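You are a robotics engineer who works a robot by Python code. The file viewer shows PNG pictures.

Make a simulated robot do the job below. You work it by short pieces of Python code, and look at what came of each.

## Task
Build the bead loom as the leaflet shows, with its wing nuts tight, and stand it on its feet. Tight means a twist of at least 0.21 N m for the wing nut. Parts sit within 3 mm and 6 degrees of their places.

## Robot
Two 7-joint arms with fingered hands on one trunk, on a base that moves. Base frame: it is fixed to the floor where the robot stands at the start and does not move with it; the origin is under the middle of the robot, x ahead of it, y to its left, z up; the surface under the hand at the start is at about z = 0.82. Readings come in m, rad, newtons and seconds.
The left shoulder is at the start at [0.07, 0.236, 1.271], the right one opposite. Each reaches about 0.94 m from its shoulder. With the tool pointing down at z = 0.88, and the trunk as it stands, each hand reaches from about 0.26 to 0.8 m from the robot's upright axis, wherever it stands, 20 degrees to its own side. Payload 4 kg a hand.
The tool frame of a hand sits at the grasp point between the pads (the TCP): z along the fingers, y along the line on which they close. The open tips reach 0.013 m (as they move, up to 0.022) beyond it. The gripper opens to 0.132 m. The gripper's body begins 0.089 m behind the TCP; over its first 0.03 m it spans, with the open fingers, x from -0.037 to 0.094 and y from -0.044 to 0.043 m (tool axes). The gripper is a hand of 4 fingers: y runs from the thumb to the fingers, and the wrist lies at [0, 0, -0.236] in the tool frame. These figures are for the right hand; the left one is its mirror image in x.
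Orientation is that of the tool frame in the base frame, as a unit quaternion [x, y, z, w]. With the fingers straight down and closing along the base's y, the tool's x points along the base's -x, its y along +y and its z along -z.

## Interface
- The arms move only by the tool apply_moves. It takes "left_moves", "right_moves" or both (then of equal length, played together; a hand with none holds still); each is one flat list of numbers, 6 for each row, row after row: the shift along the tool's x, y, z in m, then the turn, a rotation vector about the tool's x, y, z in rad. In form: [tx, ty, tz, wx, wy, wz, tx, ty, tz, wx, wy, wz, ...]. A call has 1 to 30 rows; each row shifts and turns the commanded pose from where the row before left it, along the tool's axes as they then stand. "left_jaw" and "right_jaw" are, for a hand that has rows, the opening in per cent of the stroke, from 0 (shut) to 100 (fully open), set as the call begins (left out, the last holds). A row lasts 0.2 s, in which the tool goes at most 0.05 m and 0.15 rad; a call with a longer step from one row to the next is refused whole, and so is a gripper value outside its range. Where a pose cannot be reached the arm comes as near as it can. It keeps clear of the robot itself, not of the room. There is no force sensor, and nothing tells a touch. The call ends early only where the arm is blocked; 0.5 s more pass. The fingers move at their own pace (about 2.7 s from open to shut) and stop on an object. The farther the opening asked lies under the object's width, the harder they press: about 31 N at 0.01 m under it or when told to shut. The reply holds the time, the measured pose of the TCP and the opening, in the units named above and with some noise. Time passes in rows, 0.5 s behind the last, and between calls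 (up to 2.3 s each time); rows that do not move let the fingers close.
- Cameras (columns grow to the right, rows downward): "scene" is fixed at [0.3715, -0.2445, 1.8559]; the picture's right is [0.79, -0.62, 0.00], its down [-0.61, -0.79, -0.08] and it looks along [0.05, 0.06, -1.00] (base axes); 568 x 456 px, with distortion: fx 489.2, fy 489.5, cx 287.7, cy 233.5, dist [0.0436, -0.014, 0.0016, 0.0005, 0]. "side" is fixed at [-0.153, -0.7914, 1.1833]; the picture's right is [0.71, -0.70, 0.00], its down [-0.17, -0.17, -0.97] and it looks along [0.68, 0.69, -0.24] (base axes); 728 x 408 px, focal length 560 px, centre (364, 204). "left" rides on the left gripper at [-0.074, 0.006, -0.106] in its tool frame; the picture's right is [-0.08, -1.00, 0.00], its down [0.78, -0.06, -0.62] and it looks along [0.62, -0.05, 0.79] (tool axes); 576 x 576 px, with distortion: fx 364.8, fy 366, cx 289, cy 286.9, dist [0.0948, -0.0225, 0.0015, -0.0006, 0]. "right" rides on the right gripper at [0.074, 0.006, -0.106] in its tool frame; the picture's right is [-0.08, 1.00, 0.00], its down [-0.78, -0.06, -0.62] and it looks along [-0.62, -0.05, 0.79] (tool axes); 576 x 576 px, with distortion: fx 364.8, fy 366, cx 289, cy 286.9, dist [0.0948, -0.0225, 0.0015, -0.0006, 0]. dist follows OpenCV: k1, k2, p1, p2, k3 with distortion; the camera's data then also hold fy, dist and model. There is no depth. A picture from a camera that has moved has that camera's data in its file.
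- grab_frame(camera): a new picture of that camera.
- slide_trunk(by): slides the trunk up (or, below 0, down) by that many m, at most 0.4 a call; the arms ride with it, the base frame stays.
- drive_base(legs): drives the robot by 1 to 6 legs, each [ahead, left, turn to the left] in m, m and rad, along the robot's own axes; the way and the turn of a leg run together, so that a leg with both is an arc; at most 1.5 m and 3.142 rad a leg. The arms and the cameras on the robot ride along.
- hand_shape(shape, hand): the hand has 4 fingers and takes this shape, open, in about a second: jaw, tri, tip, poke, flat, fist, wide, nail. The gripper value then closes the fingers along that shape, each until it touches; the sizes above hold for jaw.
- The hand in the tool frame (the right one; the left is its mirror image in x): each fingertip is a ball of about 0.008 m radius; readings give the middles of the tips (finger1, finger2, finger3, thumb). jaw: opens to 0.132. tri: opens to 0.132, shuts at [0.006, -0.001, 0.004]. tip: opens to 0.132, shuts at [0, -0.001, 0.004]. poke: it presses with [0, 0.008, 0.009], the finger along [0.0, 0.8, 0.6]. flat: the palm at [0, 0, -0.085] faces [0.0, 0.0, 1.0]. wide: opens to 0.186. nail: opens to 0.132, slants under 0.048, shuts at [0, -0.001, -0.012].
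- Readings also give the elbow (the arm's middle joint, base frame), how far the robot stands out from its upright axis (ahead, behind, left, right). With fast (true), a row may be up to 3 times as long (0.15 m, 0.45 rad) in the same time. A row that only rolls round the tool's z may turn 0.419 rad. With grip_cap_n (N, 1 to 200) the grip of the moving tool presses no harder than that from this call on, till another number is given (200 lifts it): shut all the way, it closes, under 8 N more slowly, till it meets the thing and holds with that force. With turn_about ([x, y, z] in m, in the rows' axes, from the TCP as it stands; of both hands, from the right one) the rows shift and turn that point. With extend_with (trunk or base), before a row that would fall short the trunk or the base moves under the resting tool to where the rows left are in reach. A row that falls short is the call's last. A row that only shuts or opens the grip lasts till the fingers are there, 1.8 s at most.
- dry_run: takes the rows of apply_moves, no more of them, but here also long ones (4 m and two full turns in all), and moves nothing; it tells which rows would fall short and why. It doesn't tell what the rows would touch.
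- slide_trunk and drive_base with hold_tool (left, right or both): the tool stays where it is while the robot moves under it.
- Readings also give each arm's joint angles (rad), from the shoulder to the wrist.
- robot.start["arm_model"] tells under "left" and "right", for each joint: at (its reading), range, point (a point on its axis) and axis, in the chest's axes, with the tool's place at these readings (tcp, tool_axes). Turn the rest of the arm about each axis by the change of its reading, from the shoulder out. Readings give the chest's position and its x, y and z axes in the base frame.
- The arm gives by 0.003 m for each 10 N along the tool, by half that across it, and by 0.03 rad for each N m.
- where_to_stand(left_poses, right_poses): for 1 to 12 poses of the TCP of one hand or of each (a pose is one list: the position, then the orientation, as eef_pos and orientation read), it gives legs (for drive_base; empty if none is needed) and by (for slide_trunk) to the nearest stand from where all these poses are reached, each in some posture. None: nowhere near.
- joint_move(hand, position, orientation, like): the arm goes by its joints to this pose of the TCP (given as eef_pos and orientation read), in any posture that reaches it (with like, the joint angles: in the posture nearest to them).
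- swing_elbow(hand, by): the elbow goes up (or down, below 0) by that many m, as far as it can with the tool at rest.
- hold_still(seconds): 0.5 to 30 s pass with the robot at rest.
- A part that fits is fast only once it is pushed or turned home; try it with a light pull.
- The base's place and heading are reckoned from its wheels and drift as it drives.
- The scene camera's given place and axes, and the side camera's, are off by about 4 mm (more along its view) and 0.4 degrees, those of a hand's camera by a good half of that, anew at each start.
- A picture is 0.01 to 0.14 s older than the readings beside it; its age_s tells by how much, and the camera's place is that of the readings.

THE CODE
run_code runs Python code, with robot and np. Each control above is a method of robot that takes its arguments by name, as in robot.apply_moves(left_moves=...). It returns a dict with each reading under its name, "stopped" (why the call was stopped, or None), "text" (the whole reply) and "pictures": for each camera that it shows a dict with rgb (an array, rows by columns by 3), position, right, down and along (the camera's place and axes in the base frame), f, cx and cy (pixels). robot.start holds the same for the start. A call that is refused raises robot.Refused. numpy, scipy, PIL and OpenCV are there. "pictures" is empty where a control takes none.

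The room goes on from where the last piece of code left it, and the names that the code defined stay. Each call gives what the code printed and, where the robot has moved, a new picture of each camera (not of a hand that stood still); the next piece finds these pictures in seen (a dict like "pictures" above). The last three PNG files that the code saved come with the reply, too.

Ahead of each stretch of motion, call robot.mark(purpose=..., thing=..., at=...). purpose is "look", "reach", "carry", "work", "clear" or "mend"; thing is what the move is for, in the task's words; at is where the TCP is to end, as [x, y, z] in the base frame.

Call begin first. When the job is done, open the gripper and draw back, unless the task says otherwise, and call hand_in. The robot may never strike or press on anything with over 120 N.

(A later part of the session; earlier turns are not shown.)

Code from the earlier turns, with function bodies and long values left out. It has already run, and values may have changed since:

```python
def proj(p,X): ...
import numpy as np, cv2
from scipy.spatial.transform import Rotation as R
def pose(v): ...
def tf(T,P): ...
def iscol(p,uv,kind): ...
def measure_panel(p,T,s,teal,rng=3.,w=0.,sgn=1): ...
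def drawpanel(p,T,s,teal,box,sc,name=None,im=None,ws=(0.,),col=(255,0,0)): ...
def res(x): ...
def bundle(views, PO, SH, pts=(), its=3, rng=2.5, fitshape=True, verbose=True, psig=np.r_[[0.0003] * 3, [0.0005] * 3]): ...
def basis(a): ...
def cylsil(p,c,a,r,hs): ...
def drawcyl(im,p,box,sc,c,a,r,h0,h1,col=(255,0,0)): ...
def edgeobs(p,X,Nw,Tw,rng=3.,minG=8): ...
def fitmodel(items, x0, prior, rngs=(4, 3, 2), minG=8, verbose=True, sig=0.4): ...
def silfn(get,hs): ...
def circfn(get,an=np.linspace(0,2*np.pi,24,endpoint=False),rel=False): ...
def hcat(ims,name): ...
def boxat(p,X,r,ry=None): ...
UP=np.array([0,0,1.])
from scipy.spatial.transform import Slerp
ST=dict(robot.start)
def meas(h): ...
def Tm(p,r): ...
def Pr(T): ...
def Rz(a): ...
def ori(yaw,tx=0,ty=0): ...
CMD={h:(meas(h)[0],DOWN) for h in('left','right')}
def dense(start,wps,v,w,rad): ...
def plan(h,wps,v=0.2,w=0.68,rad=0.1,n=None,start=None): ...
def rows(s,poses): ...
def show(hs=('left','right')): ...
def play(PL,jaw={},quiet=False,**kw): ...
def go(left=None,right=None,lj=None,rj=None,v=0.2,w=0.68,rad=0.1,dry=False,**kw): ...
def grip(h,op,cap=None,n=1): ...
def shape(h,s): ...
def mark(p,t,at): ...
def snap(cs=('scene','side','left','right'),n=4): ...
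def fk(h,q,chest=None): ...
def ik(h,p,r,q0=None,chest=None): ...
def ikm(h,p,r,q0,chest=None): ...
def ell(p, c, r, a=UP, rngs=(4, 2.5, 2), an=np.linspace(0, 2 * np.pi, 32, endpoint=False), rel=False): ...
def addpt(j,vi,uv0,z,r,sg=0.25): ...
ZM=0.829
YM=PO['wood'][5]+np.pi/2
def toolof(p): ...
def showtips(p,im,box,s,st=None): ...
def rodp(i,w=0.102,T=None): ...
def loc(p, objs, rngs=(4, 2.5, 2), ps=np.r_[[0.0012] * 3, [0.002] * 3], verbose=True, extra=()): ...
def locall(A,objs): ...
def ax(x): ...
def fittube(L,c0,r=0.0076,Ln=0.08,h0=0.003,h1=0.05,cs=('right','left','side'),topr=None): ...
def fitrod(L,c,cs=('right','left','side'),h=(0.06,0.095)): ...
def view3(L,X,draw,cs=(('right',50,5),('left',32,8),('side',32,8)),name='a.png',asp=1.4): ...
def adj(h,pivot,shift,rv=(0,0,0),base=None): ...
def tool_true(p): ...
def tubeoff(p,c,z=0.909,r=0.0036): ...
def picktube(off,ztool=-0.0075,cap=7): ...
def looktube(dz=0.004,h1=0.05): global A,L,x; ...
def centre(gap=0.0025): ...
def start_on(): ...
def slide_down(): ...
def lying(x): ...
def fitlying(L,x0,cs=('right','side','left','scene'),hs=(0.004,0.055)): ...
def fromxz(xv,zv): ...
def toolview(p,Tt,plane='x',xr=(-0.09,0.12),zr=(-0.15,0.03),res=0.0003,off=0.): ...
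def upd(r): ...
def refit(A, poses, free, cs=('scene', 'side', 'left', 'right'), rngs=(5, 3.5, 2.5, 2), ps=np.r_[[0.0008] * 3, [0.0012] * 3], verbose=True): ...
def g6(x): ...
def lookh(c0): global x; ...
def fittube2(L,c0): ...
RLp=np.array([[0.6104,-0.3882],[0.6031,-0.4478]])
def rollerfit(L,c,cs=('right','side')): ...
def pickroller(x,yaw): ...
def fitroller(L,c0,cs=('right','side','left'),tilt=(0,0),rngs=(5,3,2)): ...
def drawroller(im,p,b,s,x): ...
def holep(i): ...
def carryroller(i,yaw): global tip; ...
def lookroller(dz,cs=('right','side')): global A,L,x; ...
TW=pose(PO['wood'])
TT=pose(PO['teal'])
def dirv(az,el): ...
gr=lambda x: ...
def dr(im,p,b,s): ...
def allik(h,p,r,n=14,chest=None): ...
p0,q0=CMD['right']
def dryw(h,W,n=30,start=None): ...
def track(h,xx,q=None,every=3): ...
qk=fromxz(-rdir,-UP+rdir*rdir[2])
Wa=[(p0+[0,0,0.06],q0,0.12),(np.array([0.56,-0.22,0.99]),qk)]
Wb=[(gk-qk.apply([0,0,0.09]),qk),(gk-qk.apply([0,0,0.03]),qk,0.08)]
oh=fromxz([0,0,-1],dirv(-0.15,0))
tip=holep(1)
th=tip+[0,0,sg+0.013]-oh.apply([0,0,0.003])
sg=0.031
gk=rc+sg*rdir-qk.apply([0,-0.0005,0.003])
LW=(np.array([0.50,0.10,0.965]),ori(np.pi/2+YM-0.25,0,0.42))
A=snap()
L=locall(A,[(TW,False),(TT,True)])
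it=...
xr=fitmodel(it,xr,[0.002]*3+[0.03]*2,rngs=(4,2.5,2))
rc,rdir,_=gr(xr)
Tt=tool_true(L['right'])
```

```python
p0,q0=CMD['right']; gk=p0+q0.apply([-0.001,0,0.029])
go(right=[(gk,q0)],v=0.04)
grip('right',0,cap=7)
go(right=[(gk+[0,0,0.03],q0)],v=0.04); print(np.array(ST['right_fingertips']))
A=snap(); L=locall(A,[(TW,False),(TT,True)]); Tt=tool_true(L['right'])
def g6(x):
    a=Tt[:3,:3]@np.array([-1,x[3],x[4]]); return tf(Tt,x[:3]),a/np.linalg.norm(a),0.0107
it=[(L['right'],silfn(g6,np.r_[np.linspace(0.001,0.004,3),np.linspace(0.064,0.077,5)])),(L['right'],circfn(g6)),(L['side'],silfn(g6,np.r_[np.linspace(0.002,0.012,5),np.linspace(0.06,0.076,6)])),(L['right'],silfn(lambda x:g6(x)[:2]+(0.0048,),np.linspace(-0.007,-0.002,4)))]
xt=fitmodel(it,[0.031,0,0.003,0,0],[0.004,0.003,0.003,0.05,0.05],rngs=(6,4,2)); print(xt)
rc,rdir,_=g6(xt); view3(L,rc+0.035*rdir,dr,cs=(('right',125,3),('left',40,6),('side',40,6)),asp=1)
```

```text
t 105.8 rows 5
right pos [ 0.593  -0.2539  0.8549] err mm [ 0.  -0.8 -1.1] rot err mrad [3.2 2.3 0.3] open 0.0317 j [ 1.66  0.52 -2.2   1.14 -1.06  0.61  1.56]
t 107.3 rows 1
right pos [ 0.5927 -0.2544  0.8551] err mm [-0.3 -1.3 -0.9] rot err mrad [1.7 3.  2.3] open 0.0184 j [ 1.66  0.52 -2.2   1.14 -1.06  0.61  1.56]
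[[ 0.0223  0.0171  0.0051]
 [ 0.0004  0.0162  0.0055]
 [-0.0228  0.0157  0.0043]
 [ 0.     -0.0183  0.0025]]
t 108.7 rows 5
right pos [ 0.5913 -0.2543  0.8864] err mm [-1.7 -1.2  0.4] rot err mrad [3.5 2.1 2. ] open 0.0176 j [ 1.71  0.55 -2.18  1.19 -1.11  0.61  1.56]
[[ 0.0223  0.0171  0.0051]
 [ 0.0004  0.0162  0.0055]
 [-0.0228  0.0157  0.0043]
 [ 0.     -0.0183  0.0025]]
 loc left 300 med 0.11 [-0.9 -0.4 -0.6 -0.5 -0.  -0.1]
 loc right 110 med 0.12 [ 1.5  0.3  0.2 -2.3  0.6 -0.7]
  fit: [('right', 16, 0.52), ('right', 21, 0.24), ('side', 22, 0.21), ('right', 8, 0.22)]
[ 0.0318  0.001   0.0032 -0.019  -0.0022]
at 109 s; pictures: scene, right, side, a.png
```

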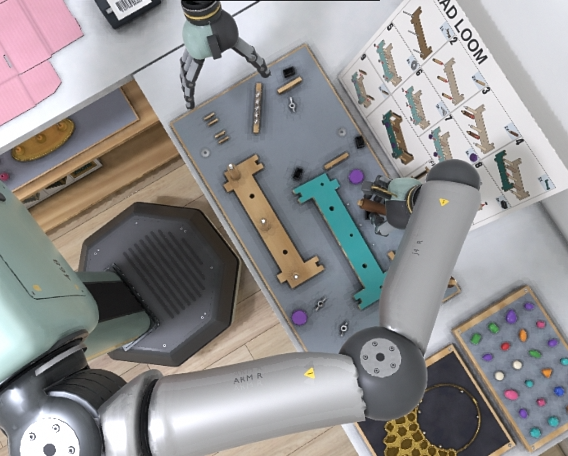

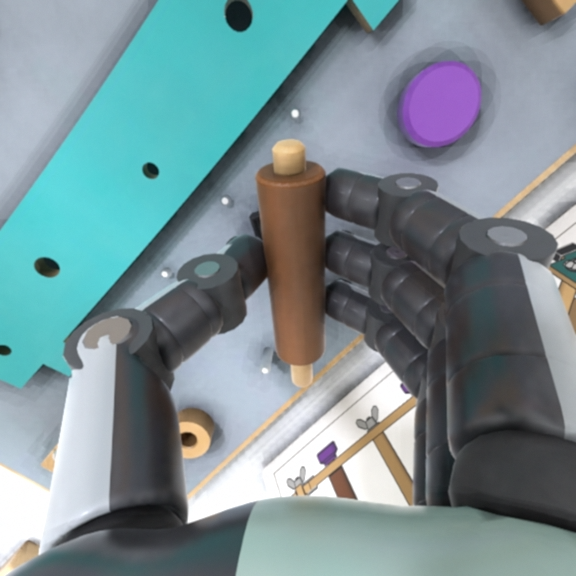

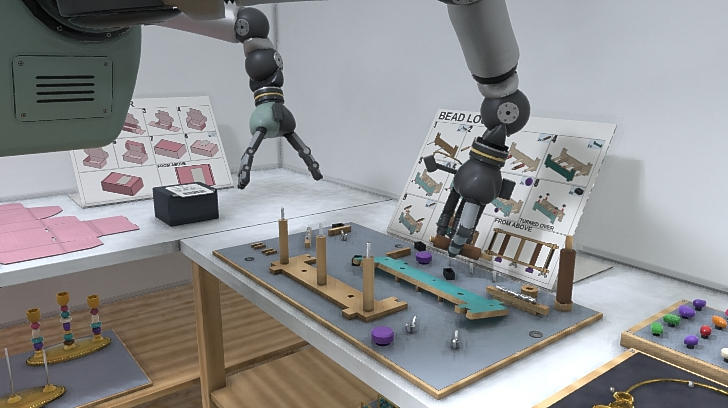

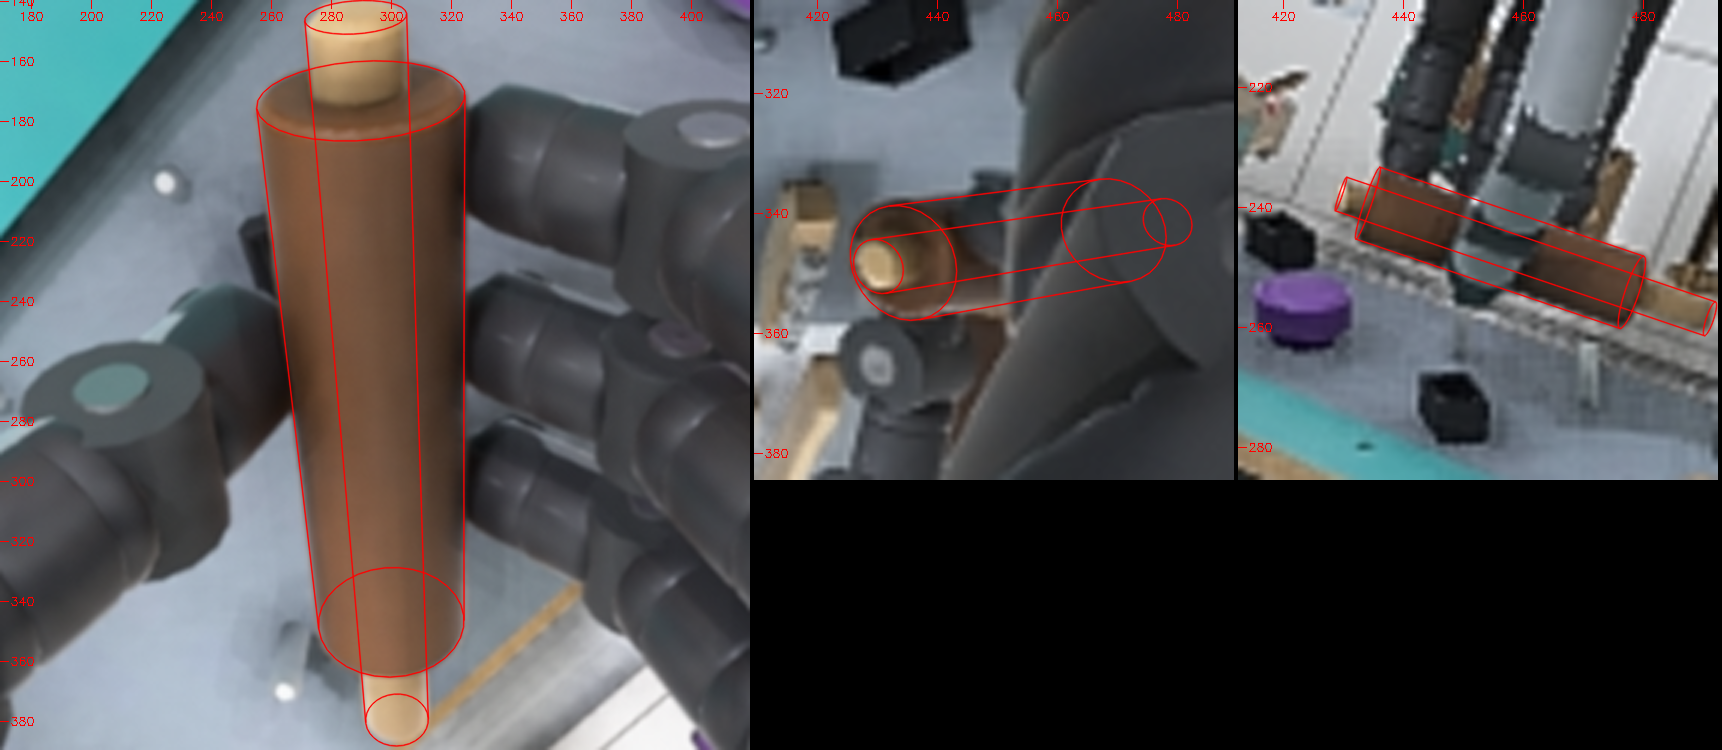

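```python
rb=xt[:3].copy(); ra=np.array([-1,xt[3],xt[4]]); ra/=np.linalg.norm(ra)
oh=fromxz([0,0,-1],dirv(-0.15,0)); oh=R.from_rotvec(np.cross(oh.apply(ra),UP))*oh
tip=holep(1); th=tip+[0,0,0.016]-oh.apply(rb); p0,q0=CMD['right']
om=fromxz([0,0,-1],dirv(0.6,0)); sl=Slerp([0,1],R.concatenate([q0,om]))
Wc=[(p0+[0,0,0.03],q0,0.08),(np.array([0.58,-0.25,0.985]),sl(0.3)),(np.array([0.545,-0.24,1.06]),om),(np.r_[th[:2]+[0.005,0],1.055],oh),(th+[0,0,0.1],oh),(th+[0,0,0.03],oh,0.1),(th,oh,0.05)]
go(right=Wc,v=0.13,w=0.45,dry=True)
xx=plan('right',Wc,0.13,0.45)
cam=np.array([p+q.apply([0.094,0.006,-0.115]) for p,q in xx]); print(min(np.linalg.norm(cam-rodp(i,w),axis=1).min() for i in(-1,0,1) for w in(0.102,0.08,0.05)))
```

```text
46 right hand would fall short: row 17, 18, 19 (row 17: joint 4, 5 at its end (1 is at the shoulder); short by 0.037 m and 0.175 rad; another posture of the arm reaches the last pose; with extend_with the robot looks for a place from which the rows are in reach)
right fingertips at the last pose, as now bent (base frame): [[0.398, -0.193, 0.862], [0.398, -0.193, 0.885], [0.398, -0.193, 0.908], [0.391, -0.227, 0.886]]
0.02490421858472285
at 109 s; pictures: scene, side
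```

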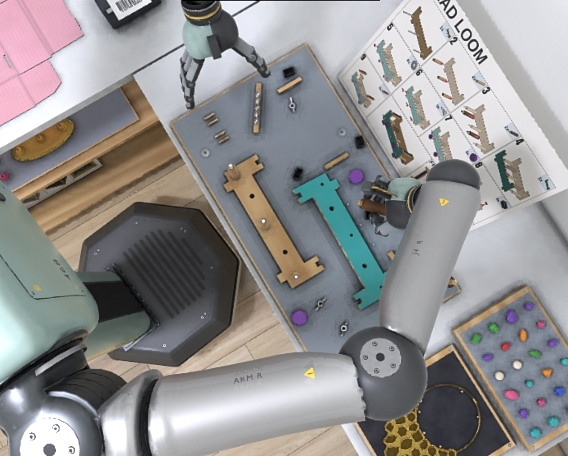

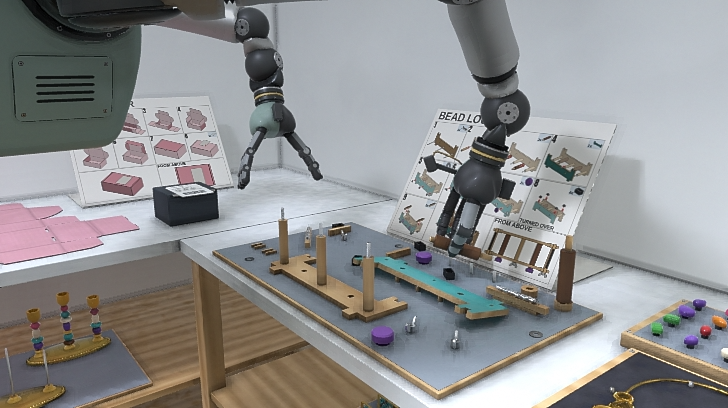

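```python
om2=fromxz([0,0,-1],dirv(0.05,0))
Wc=[(p0+[0,0,0.03],q0,0.08),(np.array([0.58,-0.25,0.985]),sl(0.3)),(np.array([0.555,-0.25,1.035]),om),(np.array([0.49,-0.21,1.025]),om2),(np.r_[th[:2]+[0.025,-0.002],0.975],oh),(th+[0.003,0,0.04],oh,0.1),(th,oh,0.05)]
go(right=Wc,v=0.13,w=0.45,dry=True)
xx=plan('right',Wc,0.13,0.45)
def clear_rods(xx,P):
    X=np.array([p+q.apply(np.array(P,float)) for p,q in xx]).reshape(-1,3); return min(np.linalg.norm(X-rodp(i,w),axis=1).min() for i in(-1,0,1) for w in np.linspace(0,0.102,11))
print(clear_rods(xx,[0.082,0.006,-0.115]),clear_rods(xx,[[0,-0.05,-0.043],[0,-0.03,-0.017]]),clear_rods(xx,[[0.023,0.049,-0.041],[-0.023,0.049,-0.041]]),clear_rods(xx,[0,0,-0.115]))
```

```text
45 every row is in reach
right fingertips at the last pose, as now bent (base frame): [[0.397, -0.193, 0.863], [0.397, -0.193, 0.886], [0.397, -0.193, 0.909], [0.39, -0.227, 0.886]]
0.026838261598720062 0.02562687870116817 0.022020163238736012 0.09120421930697707
at 109 s; pictures: scene, side
```

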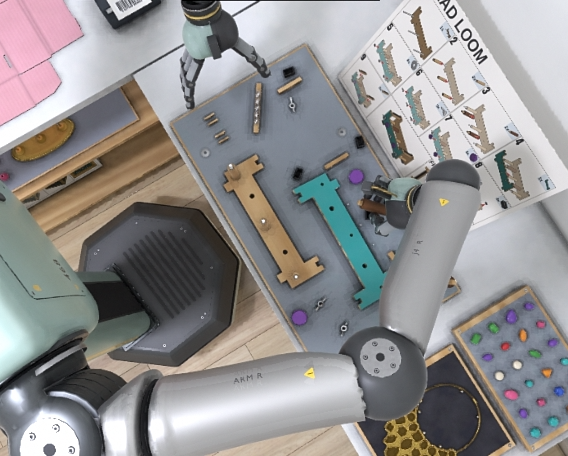

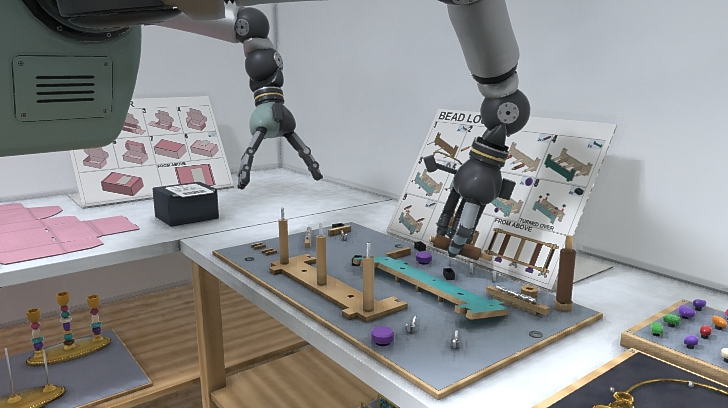

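```python
Wc[3]=(np.array([0.49,-0.205,1.033]),om2); Wc[4]=(np.r_[th[:2]+[0.022,-0.004],0.98],oh)
xx=plan('right',Wc,0.13,0.45); print(clear_rods(xx,[0.082,0.006,-0.115]),clear_rods(xx,[[0,-0.05,-0.043],[0,-0.03,-0.017]]),clear_rods(xx,[[0.023,0.049,-0.041],[-0.023,0.049,-0.041]]))
r=go(right=Wc,v=0.13,w=0.45,dry=True)
assert 'every row' in r['text']
mark('mend','fallen roller',th-[0,0,0.016])
go(right=Wc,v=0.13,w=0.45)
A=snap(); L=locall(A,[(TW,False),(TT,True)])
x=np.r_[tip+[0,0,0.016],0,0,0.0107]
view3(L,tip+[0,0,0.05],lambda im,p,b,s:(drawroller(im,p,b,s,x),drawcyl(im,p,b,s,tip,UP,0.005,0,0.0001,(0,255,0))),cs=(('right',90,2.5),('left',35,7),('side',35,7),('scene',20,9)),asp=1.6)
```

```text
0.03195068505375034 0.025520483435324124 0.025861318935550385
45 every row is in reach
right fingertips at the last pose, as now bent (base frame): [[0.398, -0.193, 0.863], [0.398, -0.193, 0.886], [0.398, -0.193, 0.909], [0.39, -0.227, 0.886]]
t 118.6 rows 45
right pos [ 0.3887 -0.2069  0.8868] err mm [-2.2  2.3  0.8] rot err mrad [0.6 2.  1.3] open 0.0174 j [-0.49  0.53 -0.9   2.07  1.17  0.17 -1.44]
 loc left 294 med 0.10 [-1.  -0.5 -0.6 -0.7 -0.  -0.1]
 loc right 0 med -1.00 [0. 0. 0. 0. 0. 0.]
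at 119 s; pictures: scene, right, side, a.png
```

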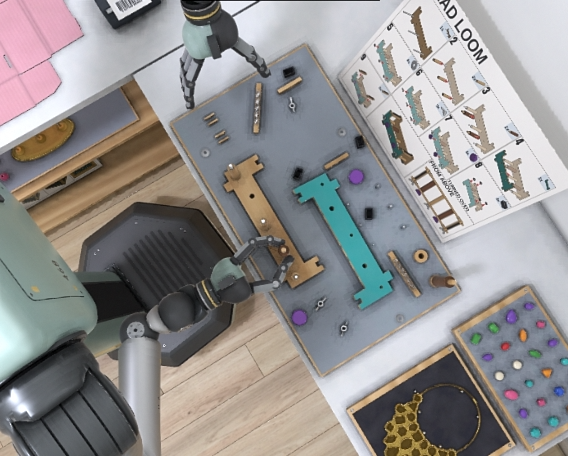

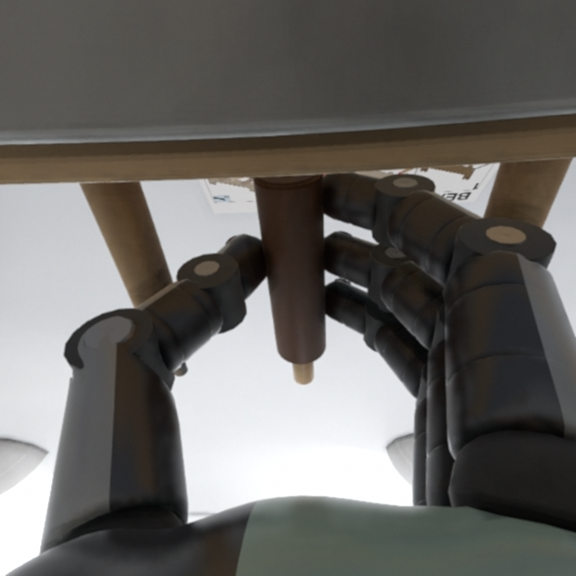

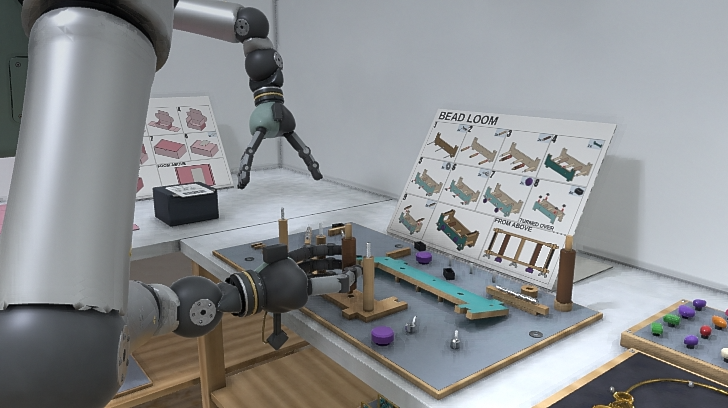

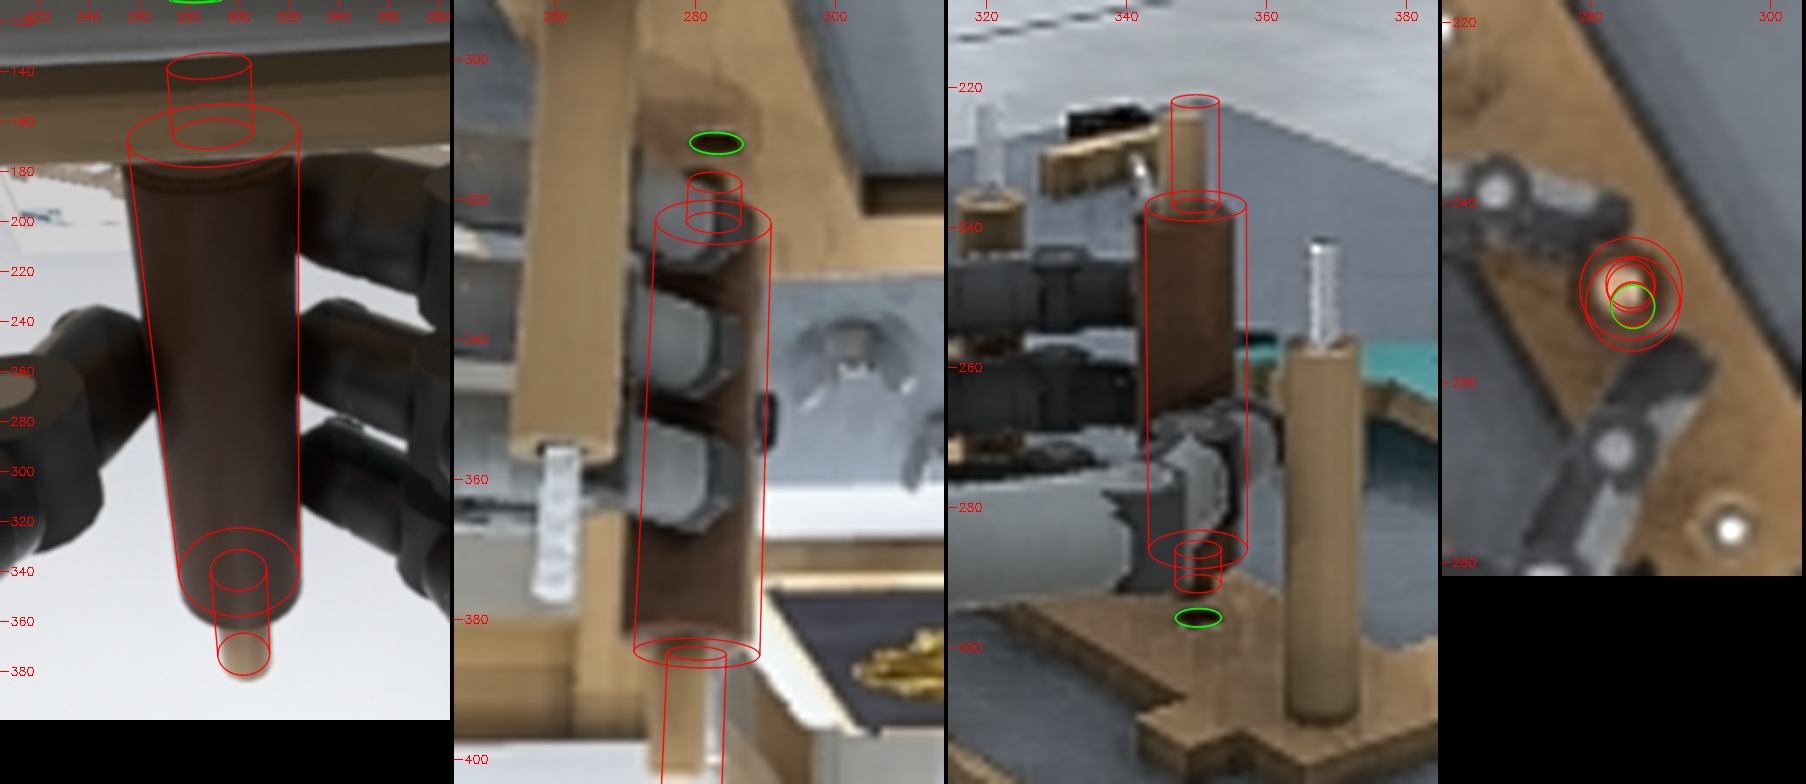

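```python
def onesil(get,hs,k):
    f=silfn(get,hs); n=len(hs)
    def fn(x,p):
        X,N,T=f(x,p); s=slice(0,n) if k==0 else slice(n,2*n); return X[s],N[s],T[s]
    return fn
def fith(c0):
    global L
    ex=[silfn(lambda _,i=i:(rodp(i,0),UP,0.0077),np.linspace(0.028,0.04 if i==0 else 0.06,8)) for i in(0,1)]
    L['right']=loc(A['right'],[],extra=ex)
    g=lambda x:(x[:3],ax(x),0.0107); ga=lambda x:(x[:3],ax(x),0.0048); gt=lambda x:(x[:3]+ax(x)*0.078,ax(x),0.0107)
    it=[(L['side'],silfn(ga,np.linspace(0.085,0.098,6))),(L['left'],silfn(ga,np.linspace(0.085,0.098,8))),(L['left'],silfn(g,np.linspace(0.066,0.076,6))),
        (L['left'],onesil(g,np.linspace(0.004,0.02,8),KL)),(L['side'],onesil(g,np.linspace(0.045,0.075,8),KS)),(L['right'],silfn(g,np.r_[np.linspace(0.016,0.022,3),np.linspace(0.064,0.076,6)])),
        (L['scene'],circfn(lambda x:(x[:3]+ax(x)*0.1,ax(x),0.0046))),(L['side'],circfn(lambda x:(x[:3]+ax(x)*0.101,ax(x),0.0042),np.pi+np.linspace(-0.8,0.8,5),True)),(L['left'],circfn(lambda x:(x[:3]+ax(x)*0.101,ax(x),0.0042),np.pi+np.linspace(-0.8,0.8,5),True))]
    x=np.r_[fitmodel(it,np.r_[c0,0,0],[0.003,0.003,0.003,0.02,0.02],rngs=(3,2.5,2)),0.0107]
    print('roller',x,'pin off mm',(x[:3]-0.008*ax(x)-tip)*1000)
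    view3(L,tip+[0,0,0.06],lambda im,p,b,s:(drawroller(im,p,b,s,x),drawcyl(im,p,b,s,tip,UP,0.005,0,0.0001,(0,255,0))),cs=(('right',90,2.5),('left',35,7),('side',35,7),('scene',20,9)),asp=1.6)
    return x
def whichside(p):
    X,_=cylsil(p,tip,UP,0.01,[0.03]); u=proj(p,X)[:,0]; return int(u[1]>u[0])
KL=whichside(L['left']); KS=whichside(L['side'])
x=fith(tip+[-0.0025,0.0005,0.014])
```

```text
loc right 25 med 0.21 [-0.3  0.2 -0.2  0.1  0.2  0.3]
  fit: [('side', 12, 0.21), ('left', 16, 0.22), ('left', 12, 0.16), ('left', 8, 0.62), ('side', 8, 0.28), ('right', 16, 0.09), ('scene', 24, 0.09), ('side', 5, 0.32), ('left', 5, 0.16)]
roller [ 0.3912 -0.2102  0.8501  0.0011  0.0164  0.0107] pin off mm [-2.8694 -1.0561  3.8841]
at 119 s; pictures: a.png
```

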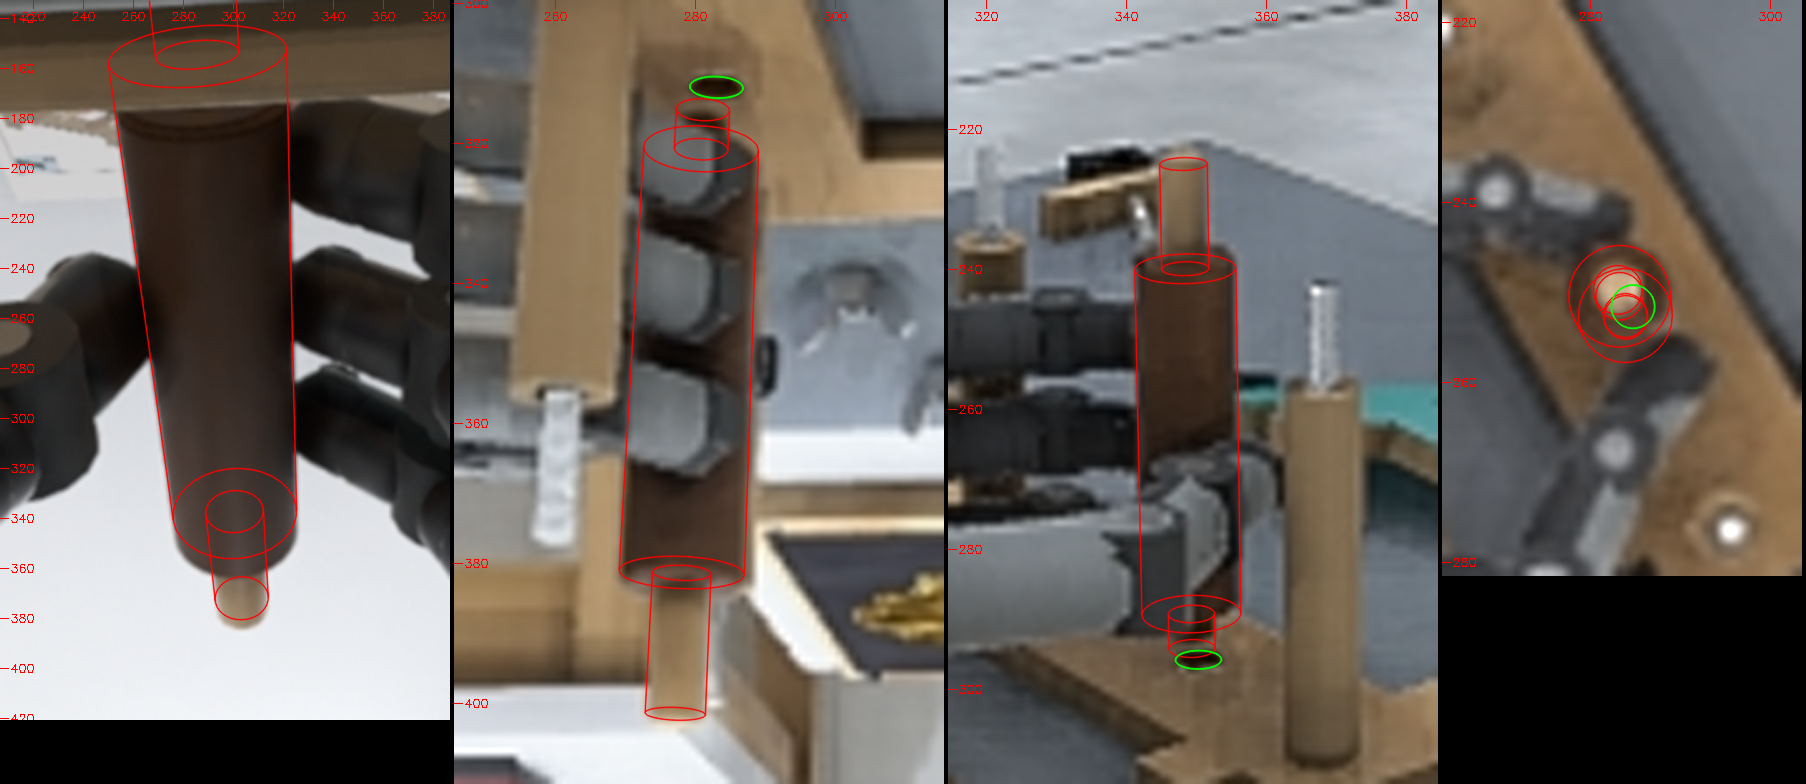

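```python
def drawroller(im,p,b,s,x):
    drawcyl(im,p,b,s,x[:3],ax(x),0.0107,0,0.078); drawcyl(im,p,b,s,x[:3],ax(x),0.0048,0.078,0.0985); drawcyl(im,p,b,s,x[:3],ax(x),0.0048,-0.008,0)
import inspect
def fith(c0):
    global L
    ex=[silfn(lambda _,i=i:(rodp(i,0),UP,0.0077),np.linspace(0.034,0.044 if i==0 else 0.06,8)) for i in(0,1)]
    L['right']=loc(A['right'],[],extra=ex)
    g=lambda x:(x[:3],ax(x),0.0107); ga=lambda x:(x[:3],ax(x),0.0048)
    it=[(L['side'],silfn(ga,np.linspace(0.083,0.095,6))),(L['left'],silfn(ga,np.linspace(0.083,0.095,8))),(L['left'],silfn(g,np.linspace(0.066,0.076,6))),
        (L['left'],onesil(g,np.linspace(0.004,0.02,8),KL)),(L['side'],onesil(g,np.linspace(0.045,0.075,8),KS)),(L['right'],silfn(g,np.r_[np.linspace(0.019,0.024,3),np.linspace(0.064,0.076,6)])),
        (L['scene'],circfn(lambda x:(x[:3]+ax(x)*0.098,ax(x),0.0046))),(L['left'],circfn(lambda x:(x[:3]+ax(x)*0.0985,ax(x),0.0042),np.pi+np.linspace(-0.8,0.8,5),True))]
    x=np.r_[fitmodel(it,np.r_[c0,0,0],[0.003,0.003,0.003,0.02,0.02],rngs=(3,2.5,2)),0.0107]
    print('roller',x,'pin off mm',(x[:3]-0.008*ax(x)-tip)*1000)
    view3(L,tip+[0,0,0.055],lambda im,p,b,s:(drawroller(im,p,b,s,x),drawcyl(im,p,b,s,tip,UP,0.005,0,0.0001,(0,255,0))),cs=(('right',90,2.5),('left',35,7),('side',35,7),('scene',20,9)),asp=1.6)
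    return x
x[2]+=0.0025; pin=x[:3]-0.008*ax(x)
go(right=[adj('right',pin,tip+[0,0,0.0022]-pin,np.cross(ax(x),UP))],v=0.02)
A=snap(); L=locall(A,[(TW,False),(TT,True)]); x=fith(tip+[0,0,0.0102])
```

```text
t 119.5 rows 3
right pos [ 0.3931 -0.2068  0.8825] err mm [-0.6  2.   0.6] rot err mrad [2.6 1.8 2.7] open 0.0174 j [-0.48  0.52 -0.9   2.05  1.17  0.16 -1.41]
 loc left 287 med 0.11 [-1.  -0.5 -0.5 -0.9  0.1  0.3]
 loc right 0 med -1.00 [0. 0. 0. 0. 0. 0.]
 loc right 9 med 2.96 [-0.7 -0.4  0.6  0.3  0.1 -0.2]
  fit: [('side', 12, 0.24), ('left', 16, 0.26), ('left', 12, 0.17), ('left', 8, 0.04), ('side', 8, 0.25), ('right', 17, 0.29), ('scene', 24, 0.14), ('left', 5, 0.1)]
roller [ 0.3941 -0.2086  0.8489  0.0044 -0.004   0.0107] pin off mm [0.0301 0.698  2.6697]
at 120 s; pictures: scene, right, side, a.png
```

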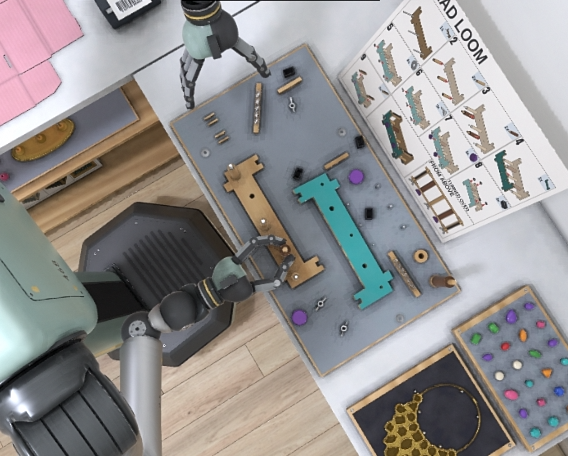

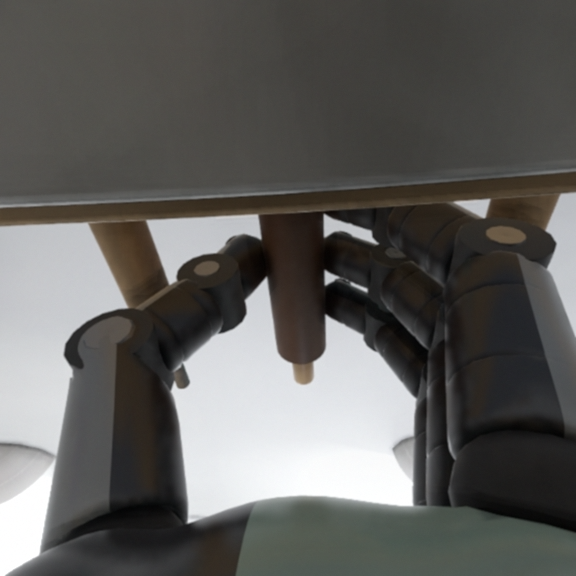

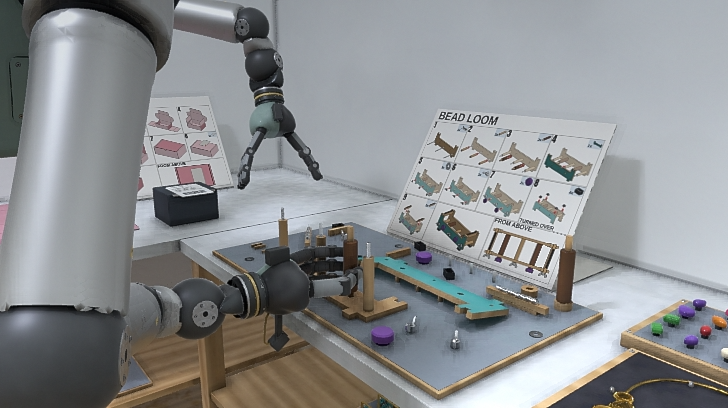

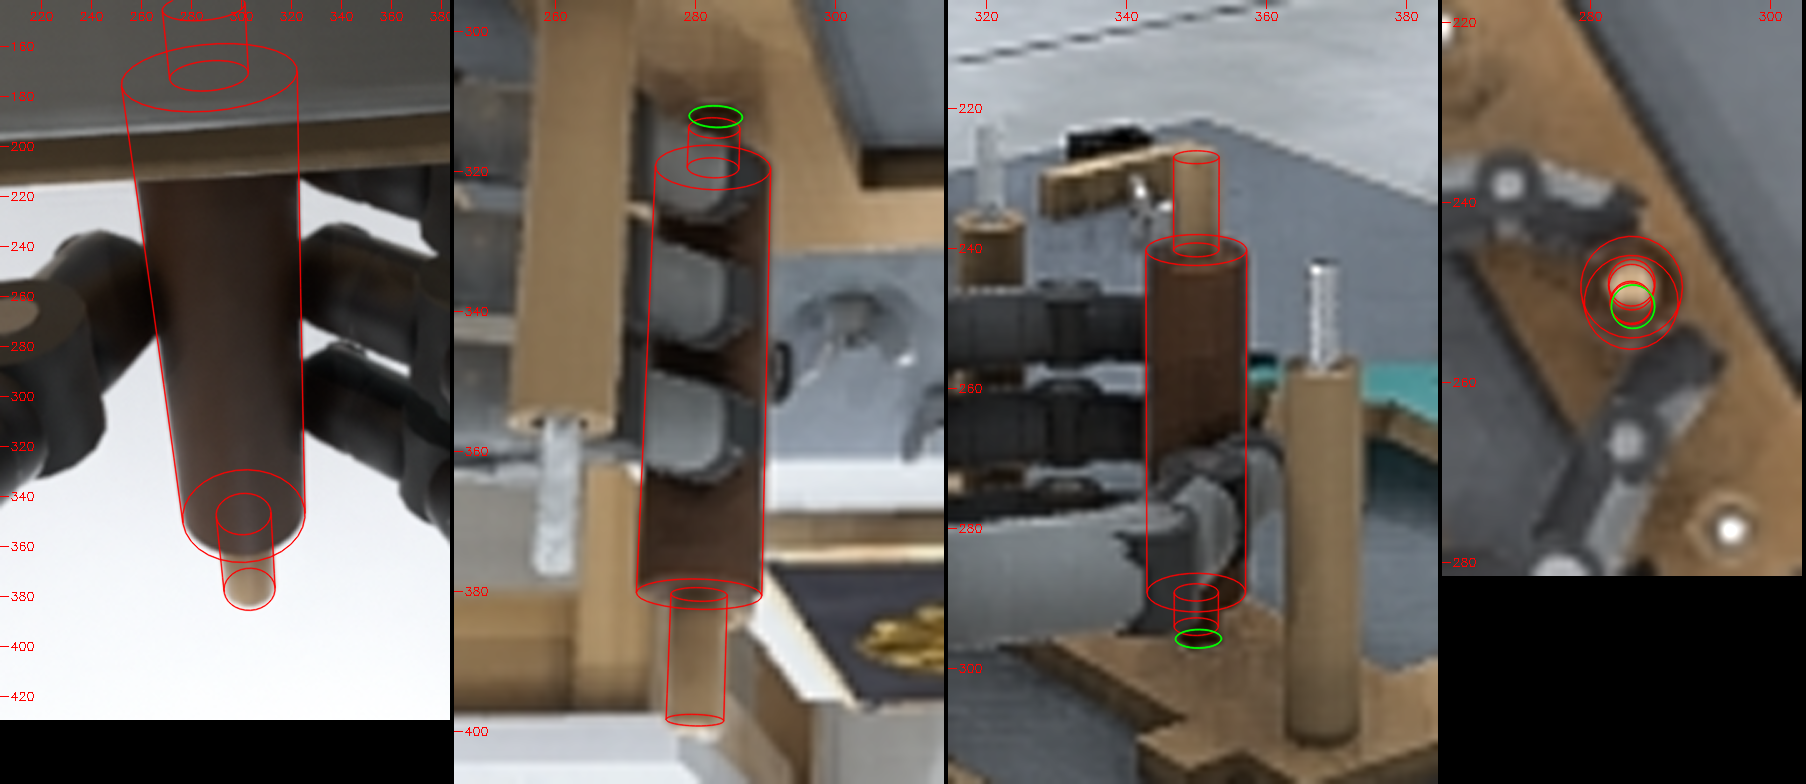

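```python
p1,q1=CMD['right']; p1=p1+[0,-0.0004,0]
play({'right':[(p1-[0,0,d],q1) for d in(0.001,0.003,0.005,0.007,0.009,0.0105)]})
A=snap(); L=locall(A,[(TW,False),(TT,True)])
def fittop(c0,cs=('side','left')):
    g=lambda x:(x[:3],ax(x),0.0107); ga=lambda x:(x[:3],ax(x),0.0048)
    it=[(L[c],silfn(ga,np.linspace(0.083,0.095,6))) for c in cs]+[(L[c],silfn(g,np.linspace(0.062,0.076,6))) for c in cs]+[(L['left'],onesil(g,np.linspace(0.004,0.02,8),KL)),(L['side'],onesil(g,np.linspace(0.045,0.075,8),KS)),(L['scene'],circfn(lambda x:(x[:3]+ax(x)*0.098,ax(x),0.0046)))]
    it+=[(L['left'],circfn(lambda x:(x[:3]+ax(x)*0.0985,ax(x),0.0042),np.pi+np.linspace(-0.8,0.8,5),True))]
    x=np.r_[fitmodel(it,np.r_[c0,0,0],[0.003,0.003,0.004,0.02,0.02],rngs=(3,2.5,2)),0.0107]; print(x,(x[:3]-tip)*1000)
    view3(L,tip+[0,0,0.05],lambda im,p,b,s:(drawroller(im,p,b,s,x)),cs=(('left',35,7),('side',35,7),('scene',20,9)),asp=1.6); return x
x=fittop(tip+[0,0,0.001])
```

```text
t 120.9 rows 6
right pos [ 0.3919 -0.2081  0.8709] err mm [-1.8  1.1 -0.5] rot err mrad [2.7 3.2 2.8] open 0.0178 j [-0.48  0.52 -0.89  2.02  1.16  0.17 -1.38]
 loc left 287 med 0.11 [-1.  -0.5 -0.5 -0.8  0.1  0.3]
 loc right 0 med -1.00 [0. 0. 0. 0. 0. 0.]
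  fit: [('side', 12, 0.15), ('left', 12, 0.36), ('side', 12, 0.07), ('left', 12, 0.05), ('left', 8, 0.08), ('side', 8, 0.2), ('scene', 24, 0.08), ('left', 5, 0.22)]
[ 0.3941 -0.2091  0.8392  0.0045 -0.017   0.0107] [0.0489 0.1709 0.9362]
at 121 s; pictures: scene, right, side, a.png
```

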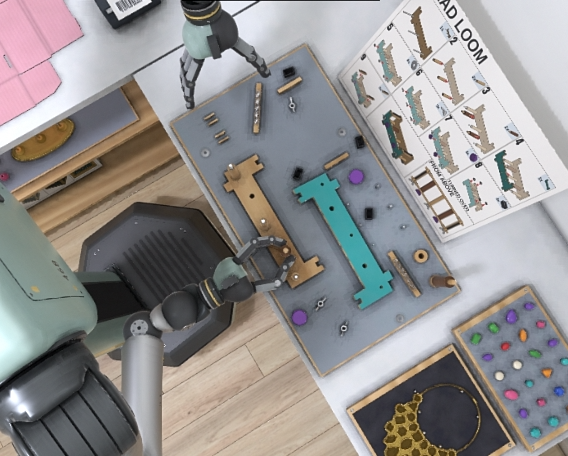

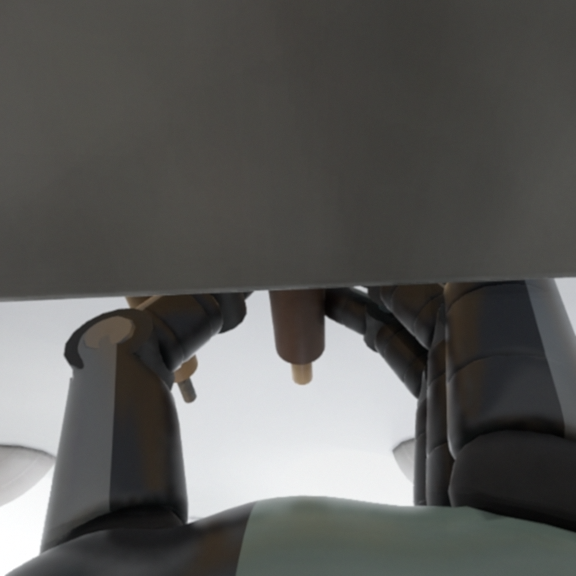

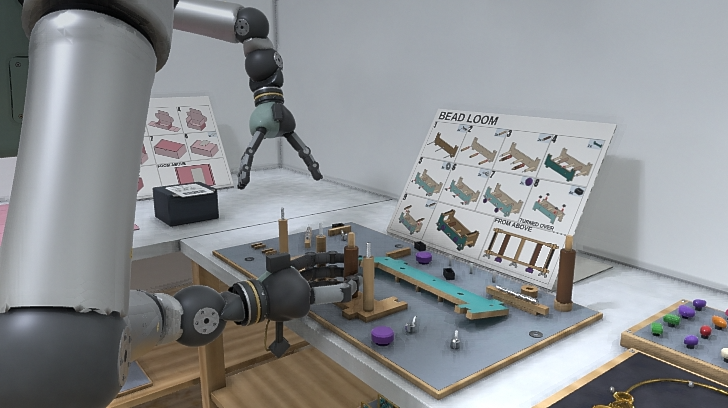

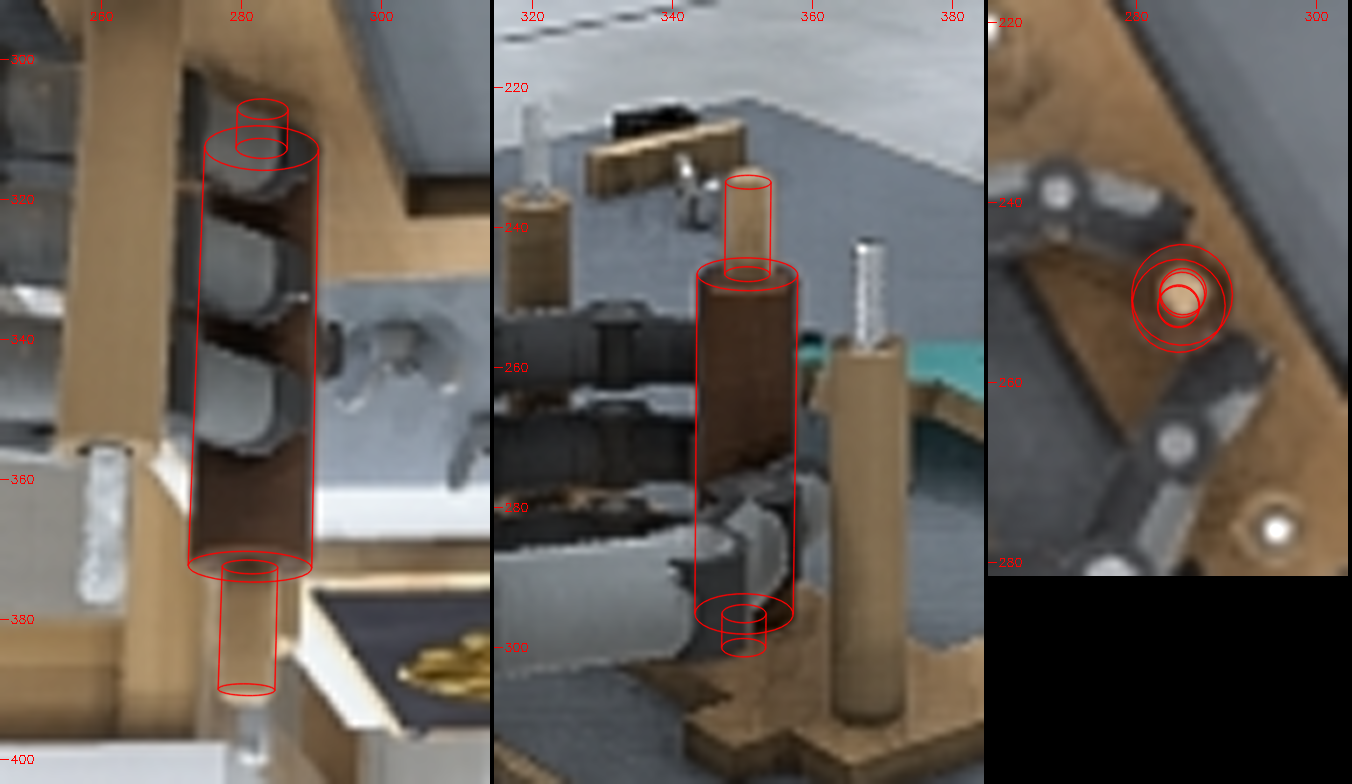

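```python
p1,q1=CMD['right']
mark('clear','roller',p1+[0,0,0.11])
grip('right',0.036)
orl=ori(-1.0); g=np.r_[RLp[1],0.905]; sl=Slerp([0,1],R.concatenate([om,orl]))
W=[(p1+[-0.002,0,0.02],q1,0.07),(p1+[-0.003,0,0.105],q1,0.12),(p1+[0.03,0,0.125],q1),(np.array([0.49,-0.205,1.04]),om2),(np.array([0.555,-0.27,1.045]),om),(np.array([0.59,-0.38,1.03]),sl(0.7)),(g+[0,0,0.09],orl),(g+[0,0,0.047],orl,0.08)]
xx=plan('right',W,0.18,0.6); print(clear_rods(xx,[0.082,0.006,-0.115]))
cam=np.array([p+q.apply([0.082,0.006,-0.115]) for p,q in xx]); print(np.linalg.norm(cam-holep(1)-[0,0,0.1],axis=1).min(),cam[np.linalg.norm(cam[:,:2]-holep(1)[:2],axis=1)<0.04])
r=go(right=W,v=0.18,w=0.6,dry=True)
```

```text
t 122.3 rows 1
right pos [ 0.3922 -0.2083  0.871 ] err mm [-1.5  0.9 -0.4] rot err mrad [2.7 3.2 2.8] open 0.0369 j [-0.48  0.52 -0.89  2.02  1.16  0.17 -1.39]
[[ 0.0226  0.0264  0.0048]
 [ 0.001   0.0262  0.0053]
 [-0.0226  0.0244  0.0044]
 [ 0.0002 -0.0276  0.0026]]
0.033022751898513523
0.028319678550112554 [[ 0.3704 -0.2077  0.9537]
 [ 0.3888 -0.2313  0.9589]]
35 every row is in reach
right fingertips at the last pose, as now bent (base frame): [[0.612, -0.414, 0.946], [0.625, -0.433, 0.946], [0.636, -0.453, 0.946], [0.579, -0.462, 0.948]]
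at 122 s; pictures: scene, right, side
```

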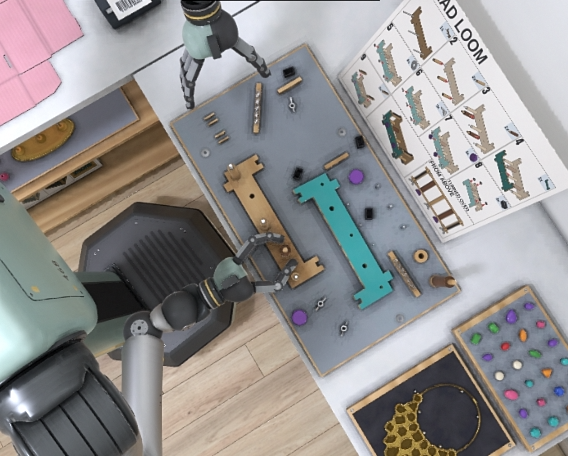

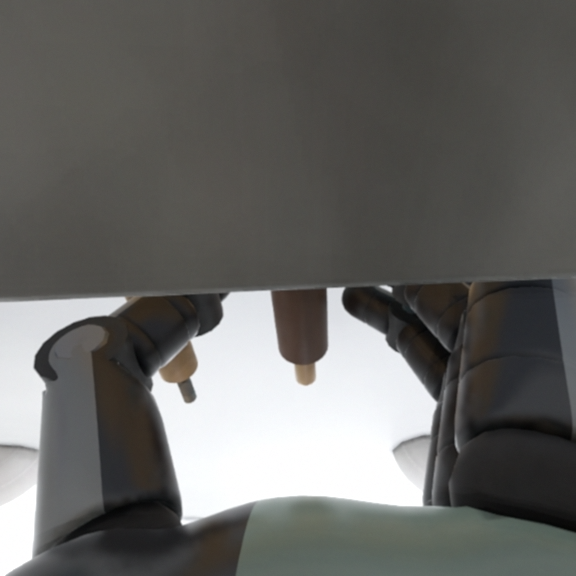

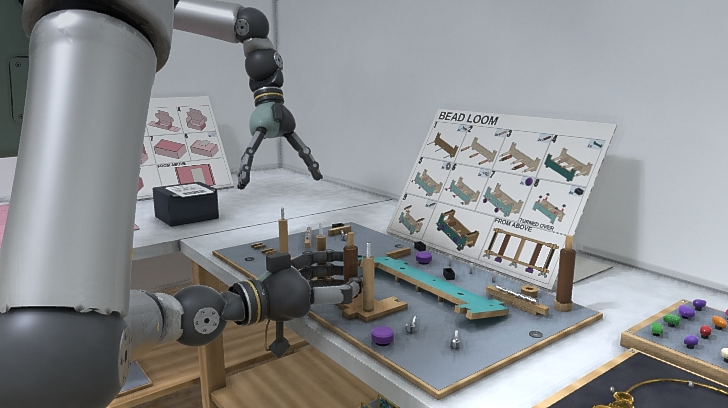

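```python
W[2]=(p1+[0.035,0,0.135],q1); W[3]=(np.array([0.485,-0.205,1.062]),om2); W[4]=(np.array([0.555,-0.27,1.068]),om); W[5]=(np.array([0.59,-0.38,1.04]),sl(0.7))
xx=plan('right',W,0.18,0.6,n=120); cam=np.array([p+q.apply([0.082,0.006,-0.115]) for p,q in xx]); print(clear_rods(xx,[0.082,0.006,-0.115]),np.linalg.norm(cam-holep(1)-[0,0,0.1],axis=1).min())
r=go(right=W,v=0.18,w=0.6,dry=True); assert 'every row' in r['text']
mark('reach','roller',g)
go(right=W,v=0.18,w=0.6)
A=snap(); L=locall(A,[(TW,False),(TT,True)])
x=rollerfit(L,RLp[1]); print(x); Tt=tool_true(L['right']); print(tf(np.linalg.inv(Tt),[x[0],x[1],0.917]))
view3(L,[x[0],x[1],0.9],lambda im,p,b,s:(drawcyl(im,p,b,s,[x[0],x[1],ZM],UP,x[2],0.01,0.089),drawcyl(im,p,b,s,[x[0],x[1],ZM],UP,x[4],0.089,x[3]-ZM)),cs=(('right',70,4),('side',40,7)),asp=1.4)
```

```text
0.04692271272831219 0.04532243038457037
35 every row is in reach
right fingertips at the last pose, as now bent (base frame): [[0.612, -0.414, 0.946], [0.624, -0.433, 0.946], [0.636, -0.453, 0.946], [0.579, -0.462, 0.948]]
t 131.5 rows 35
right pos [ 0.6018 -0.4466  0.9515] err mm [-1.3  1.2 -0.5] rot err mrad [ 2.9  5.3 -3.3] open 0.0369 j [ 1.83  0.84 -2.08  1.2  -1.33  0.28  1.35]
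 loc left 297 med 0.12 [-0.7 -0.1 -0.6 -0.3 -1.4  1. ]
 loc right 0 med -1.00 [0. 0. 0. 0. 0. 0.]
  fit: [('right', 24, 0.35), ('side', 24, 0.13), ('right', 11, 0.08)]
[ 0.6022 -0.448   0.0107  0.9396  0.0047]
[-0.0023  0.0007  0.0345]
at 132 s; pictures: scene, right, side, a.png
```

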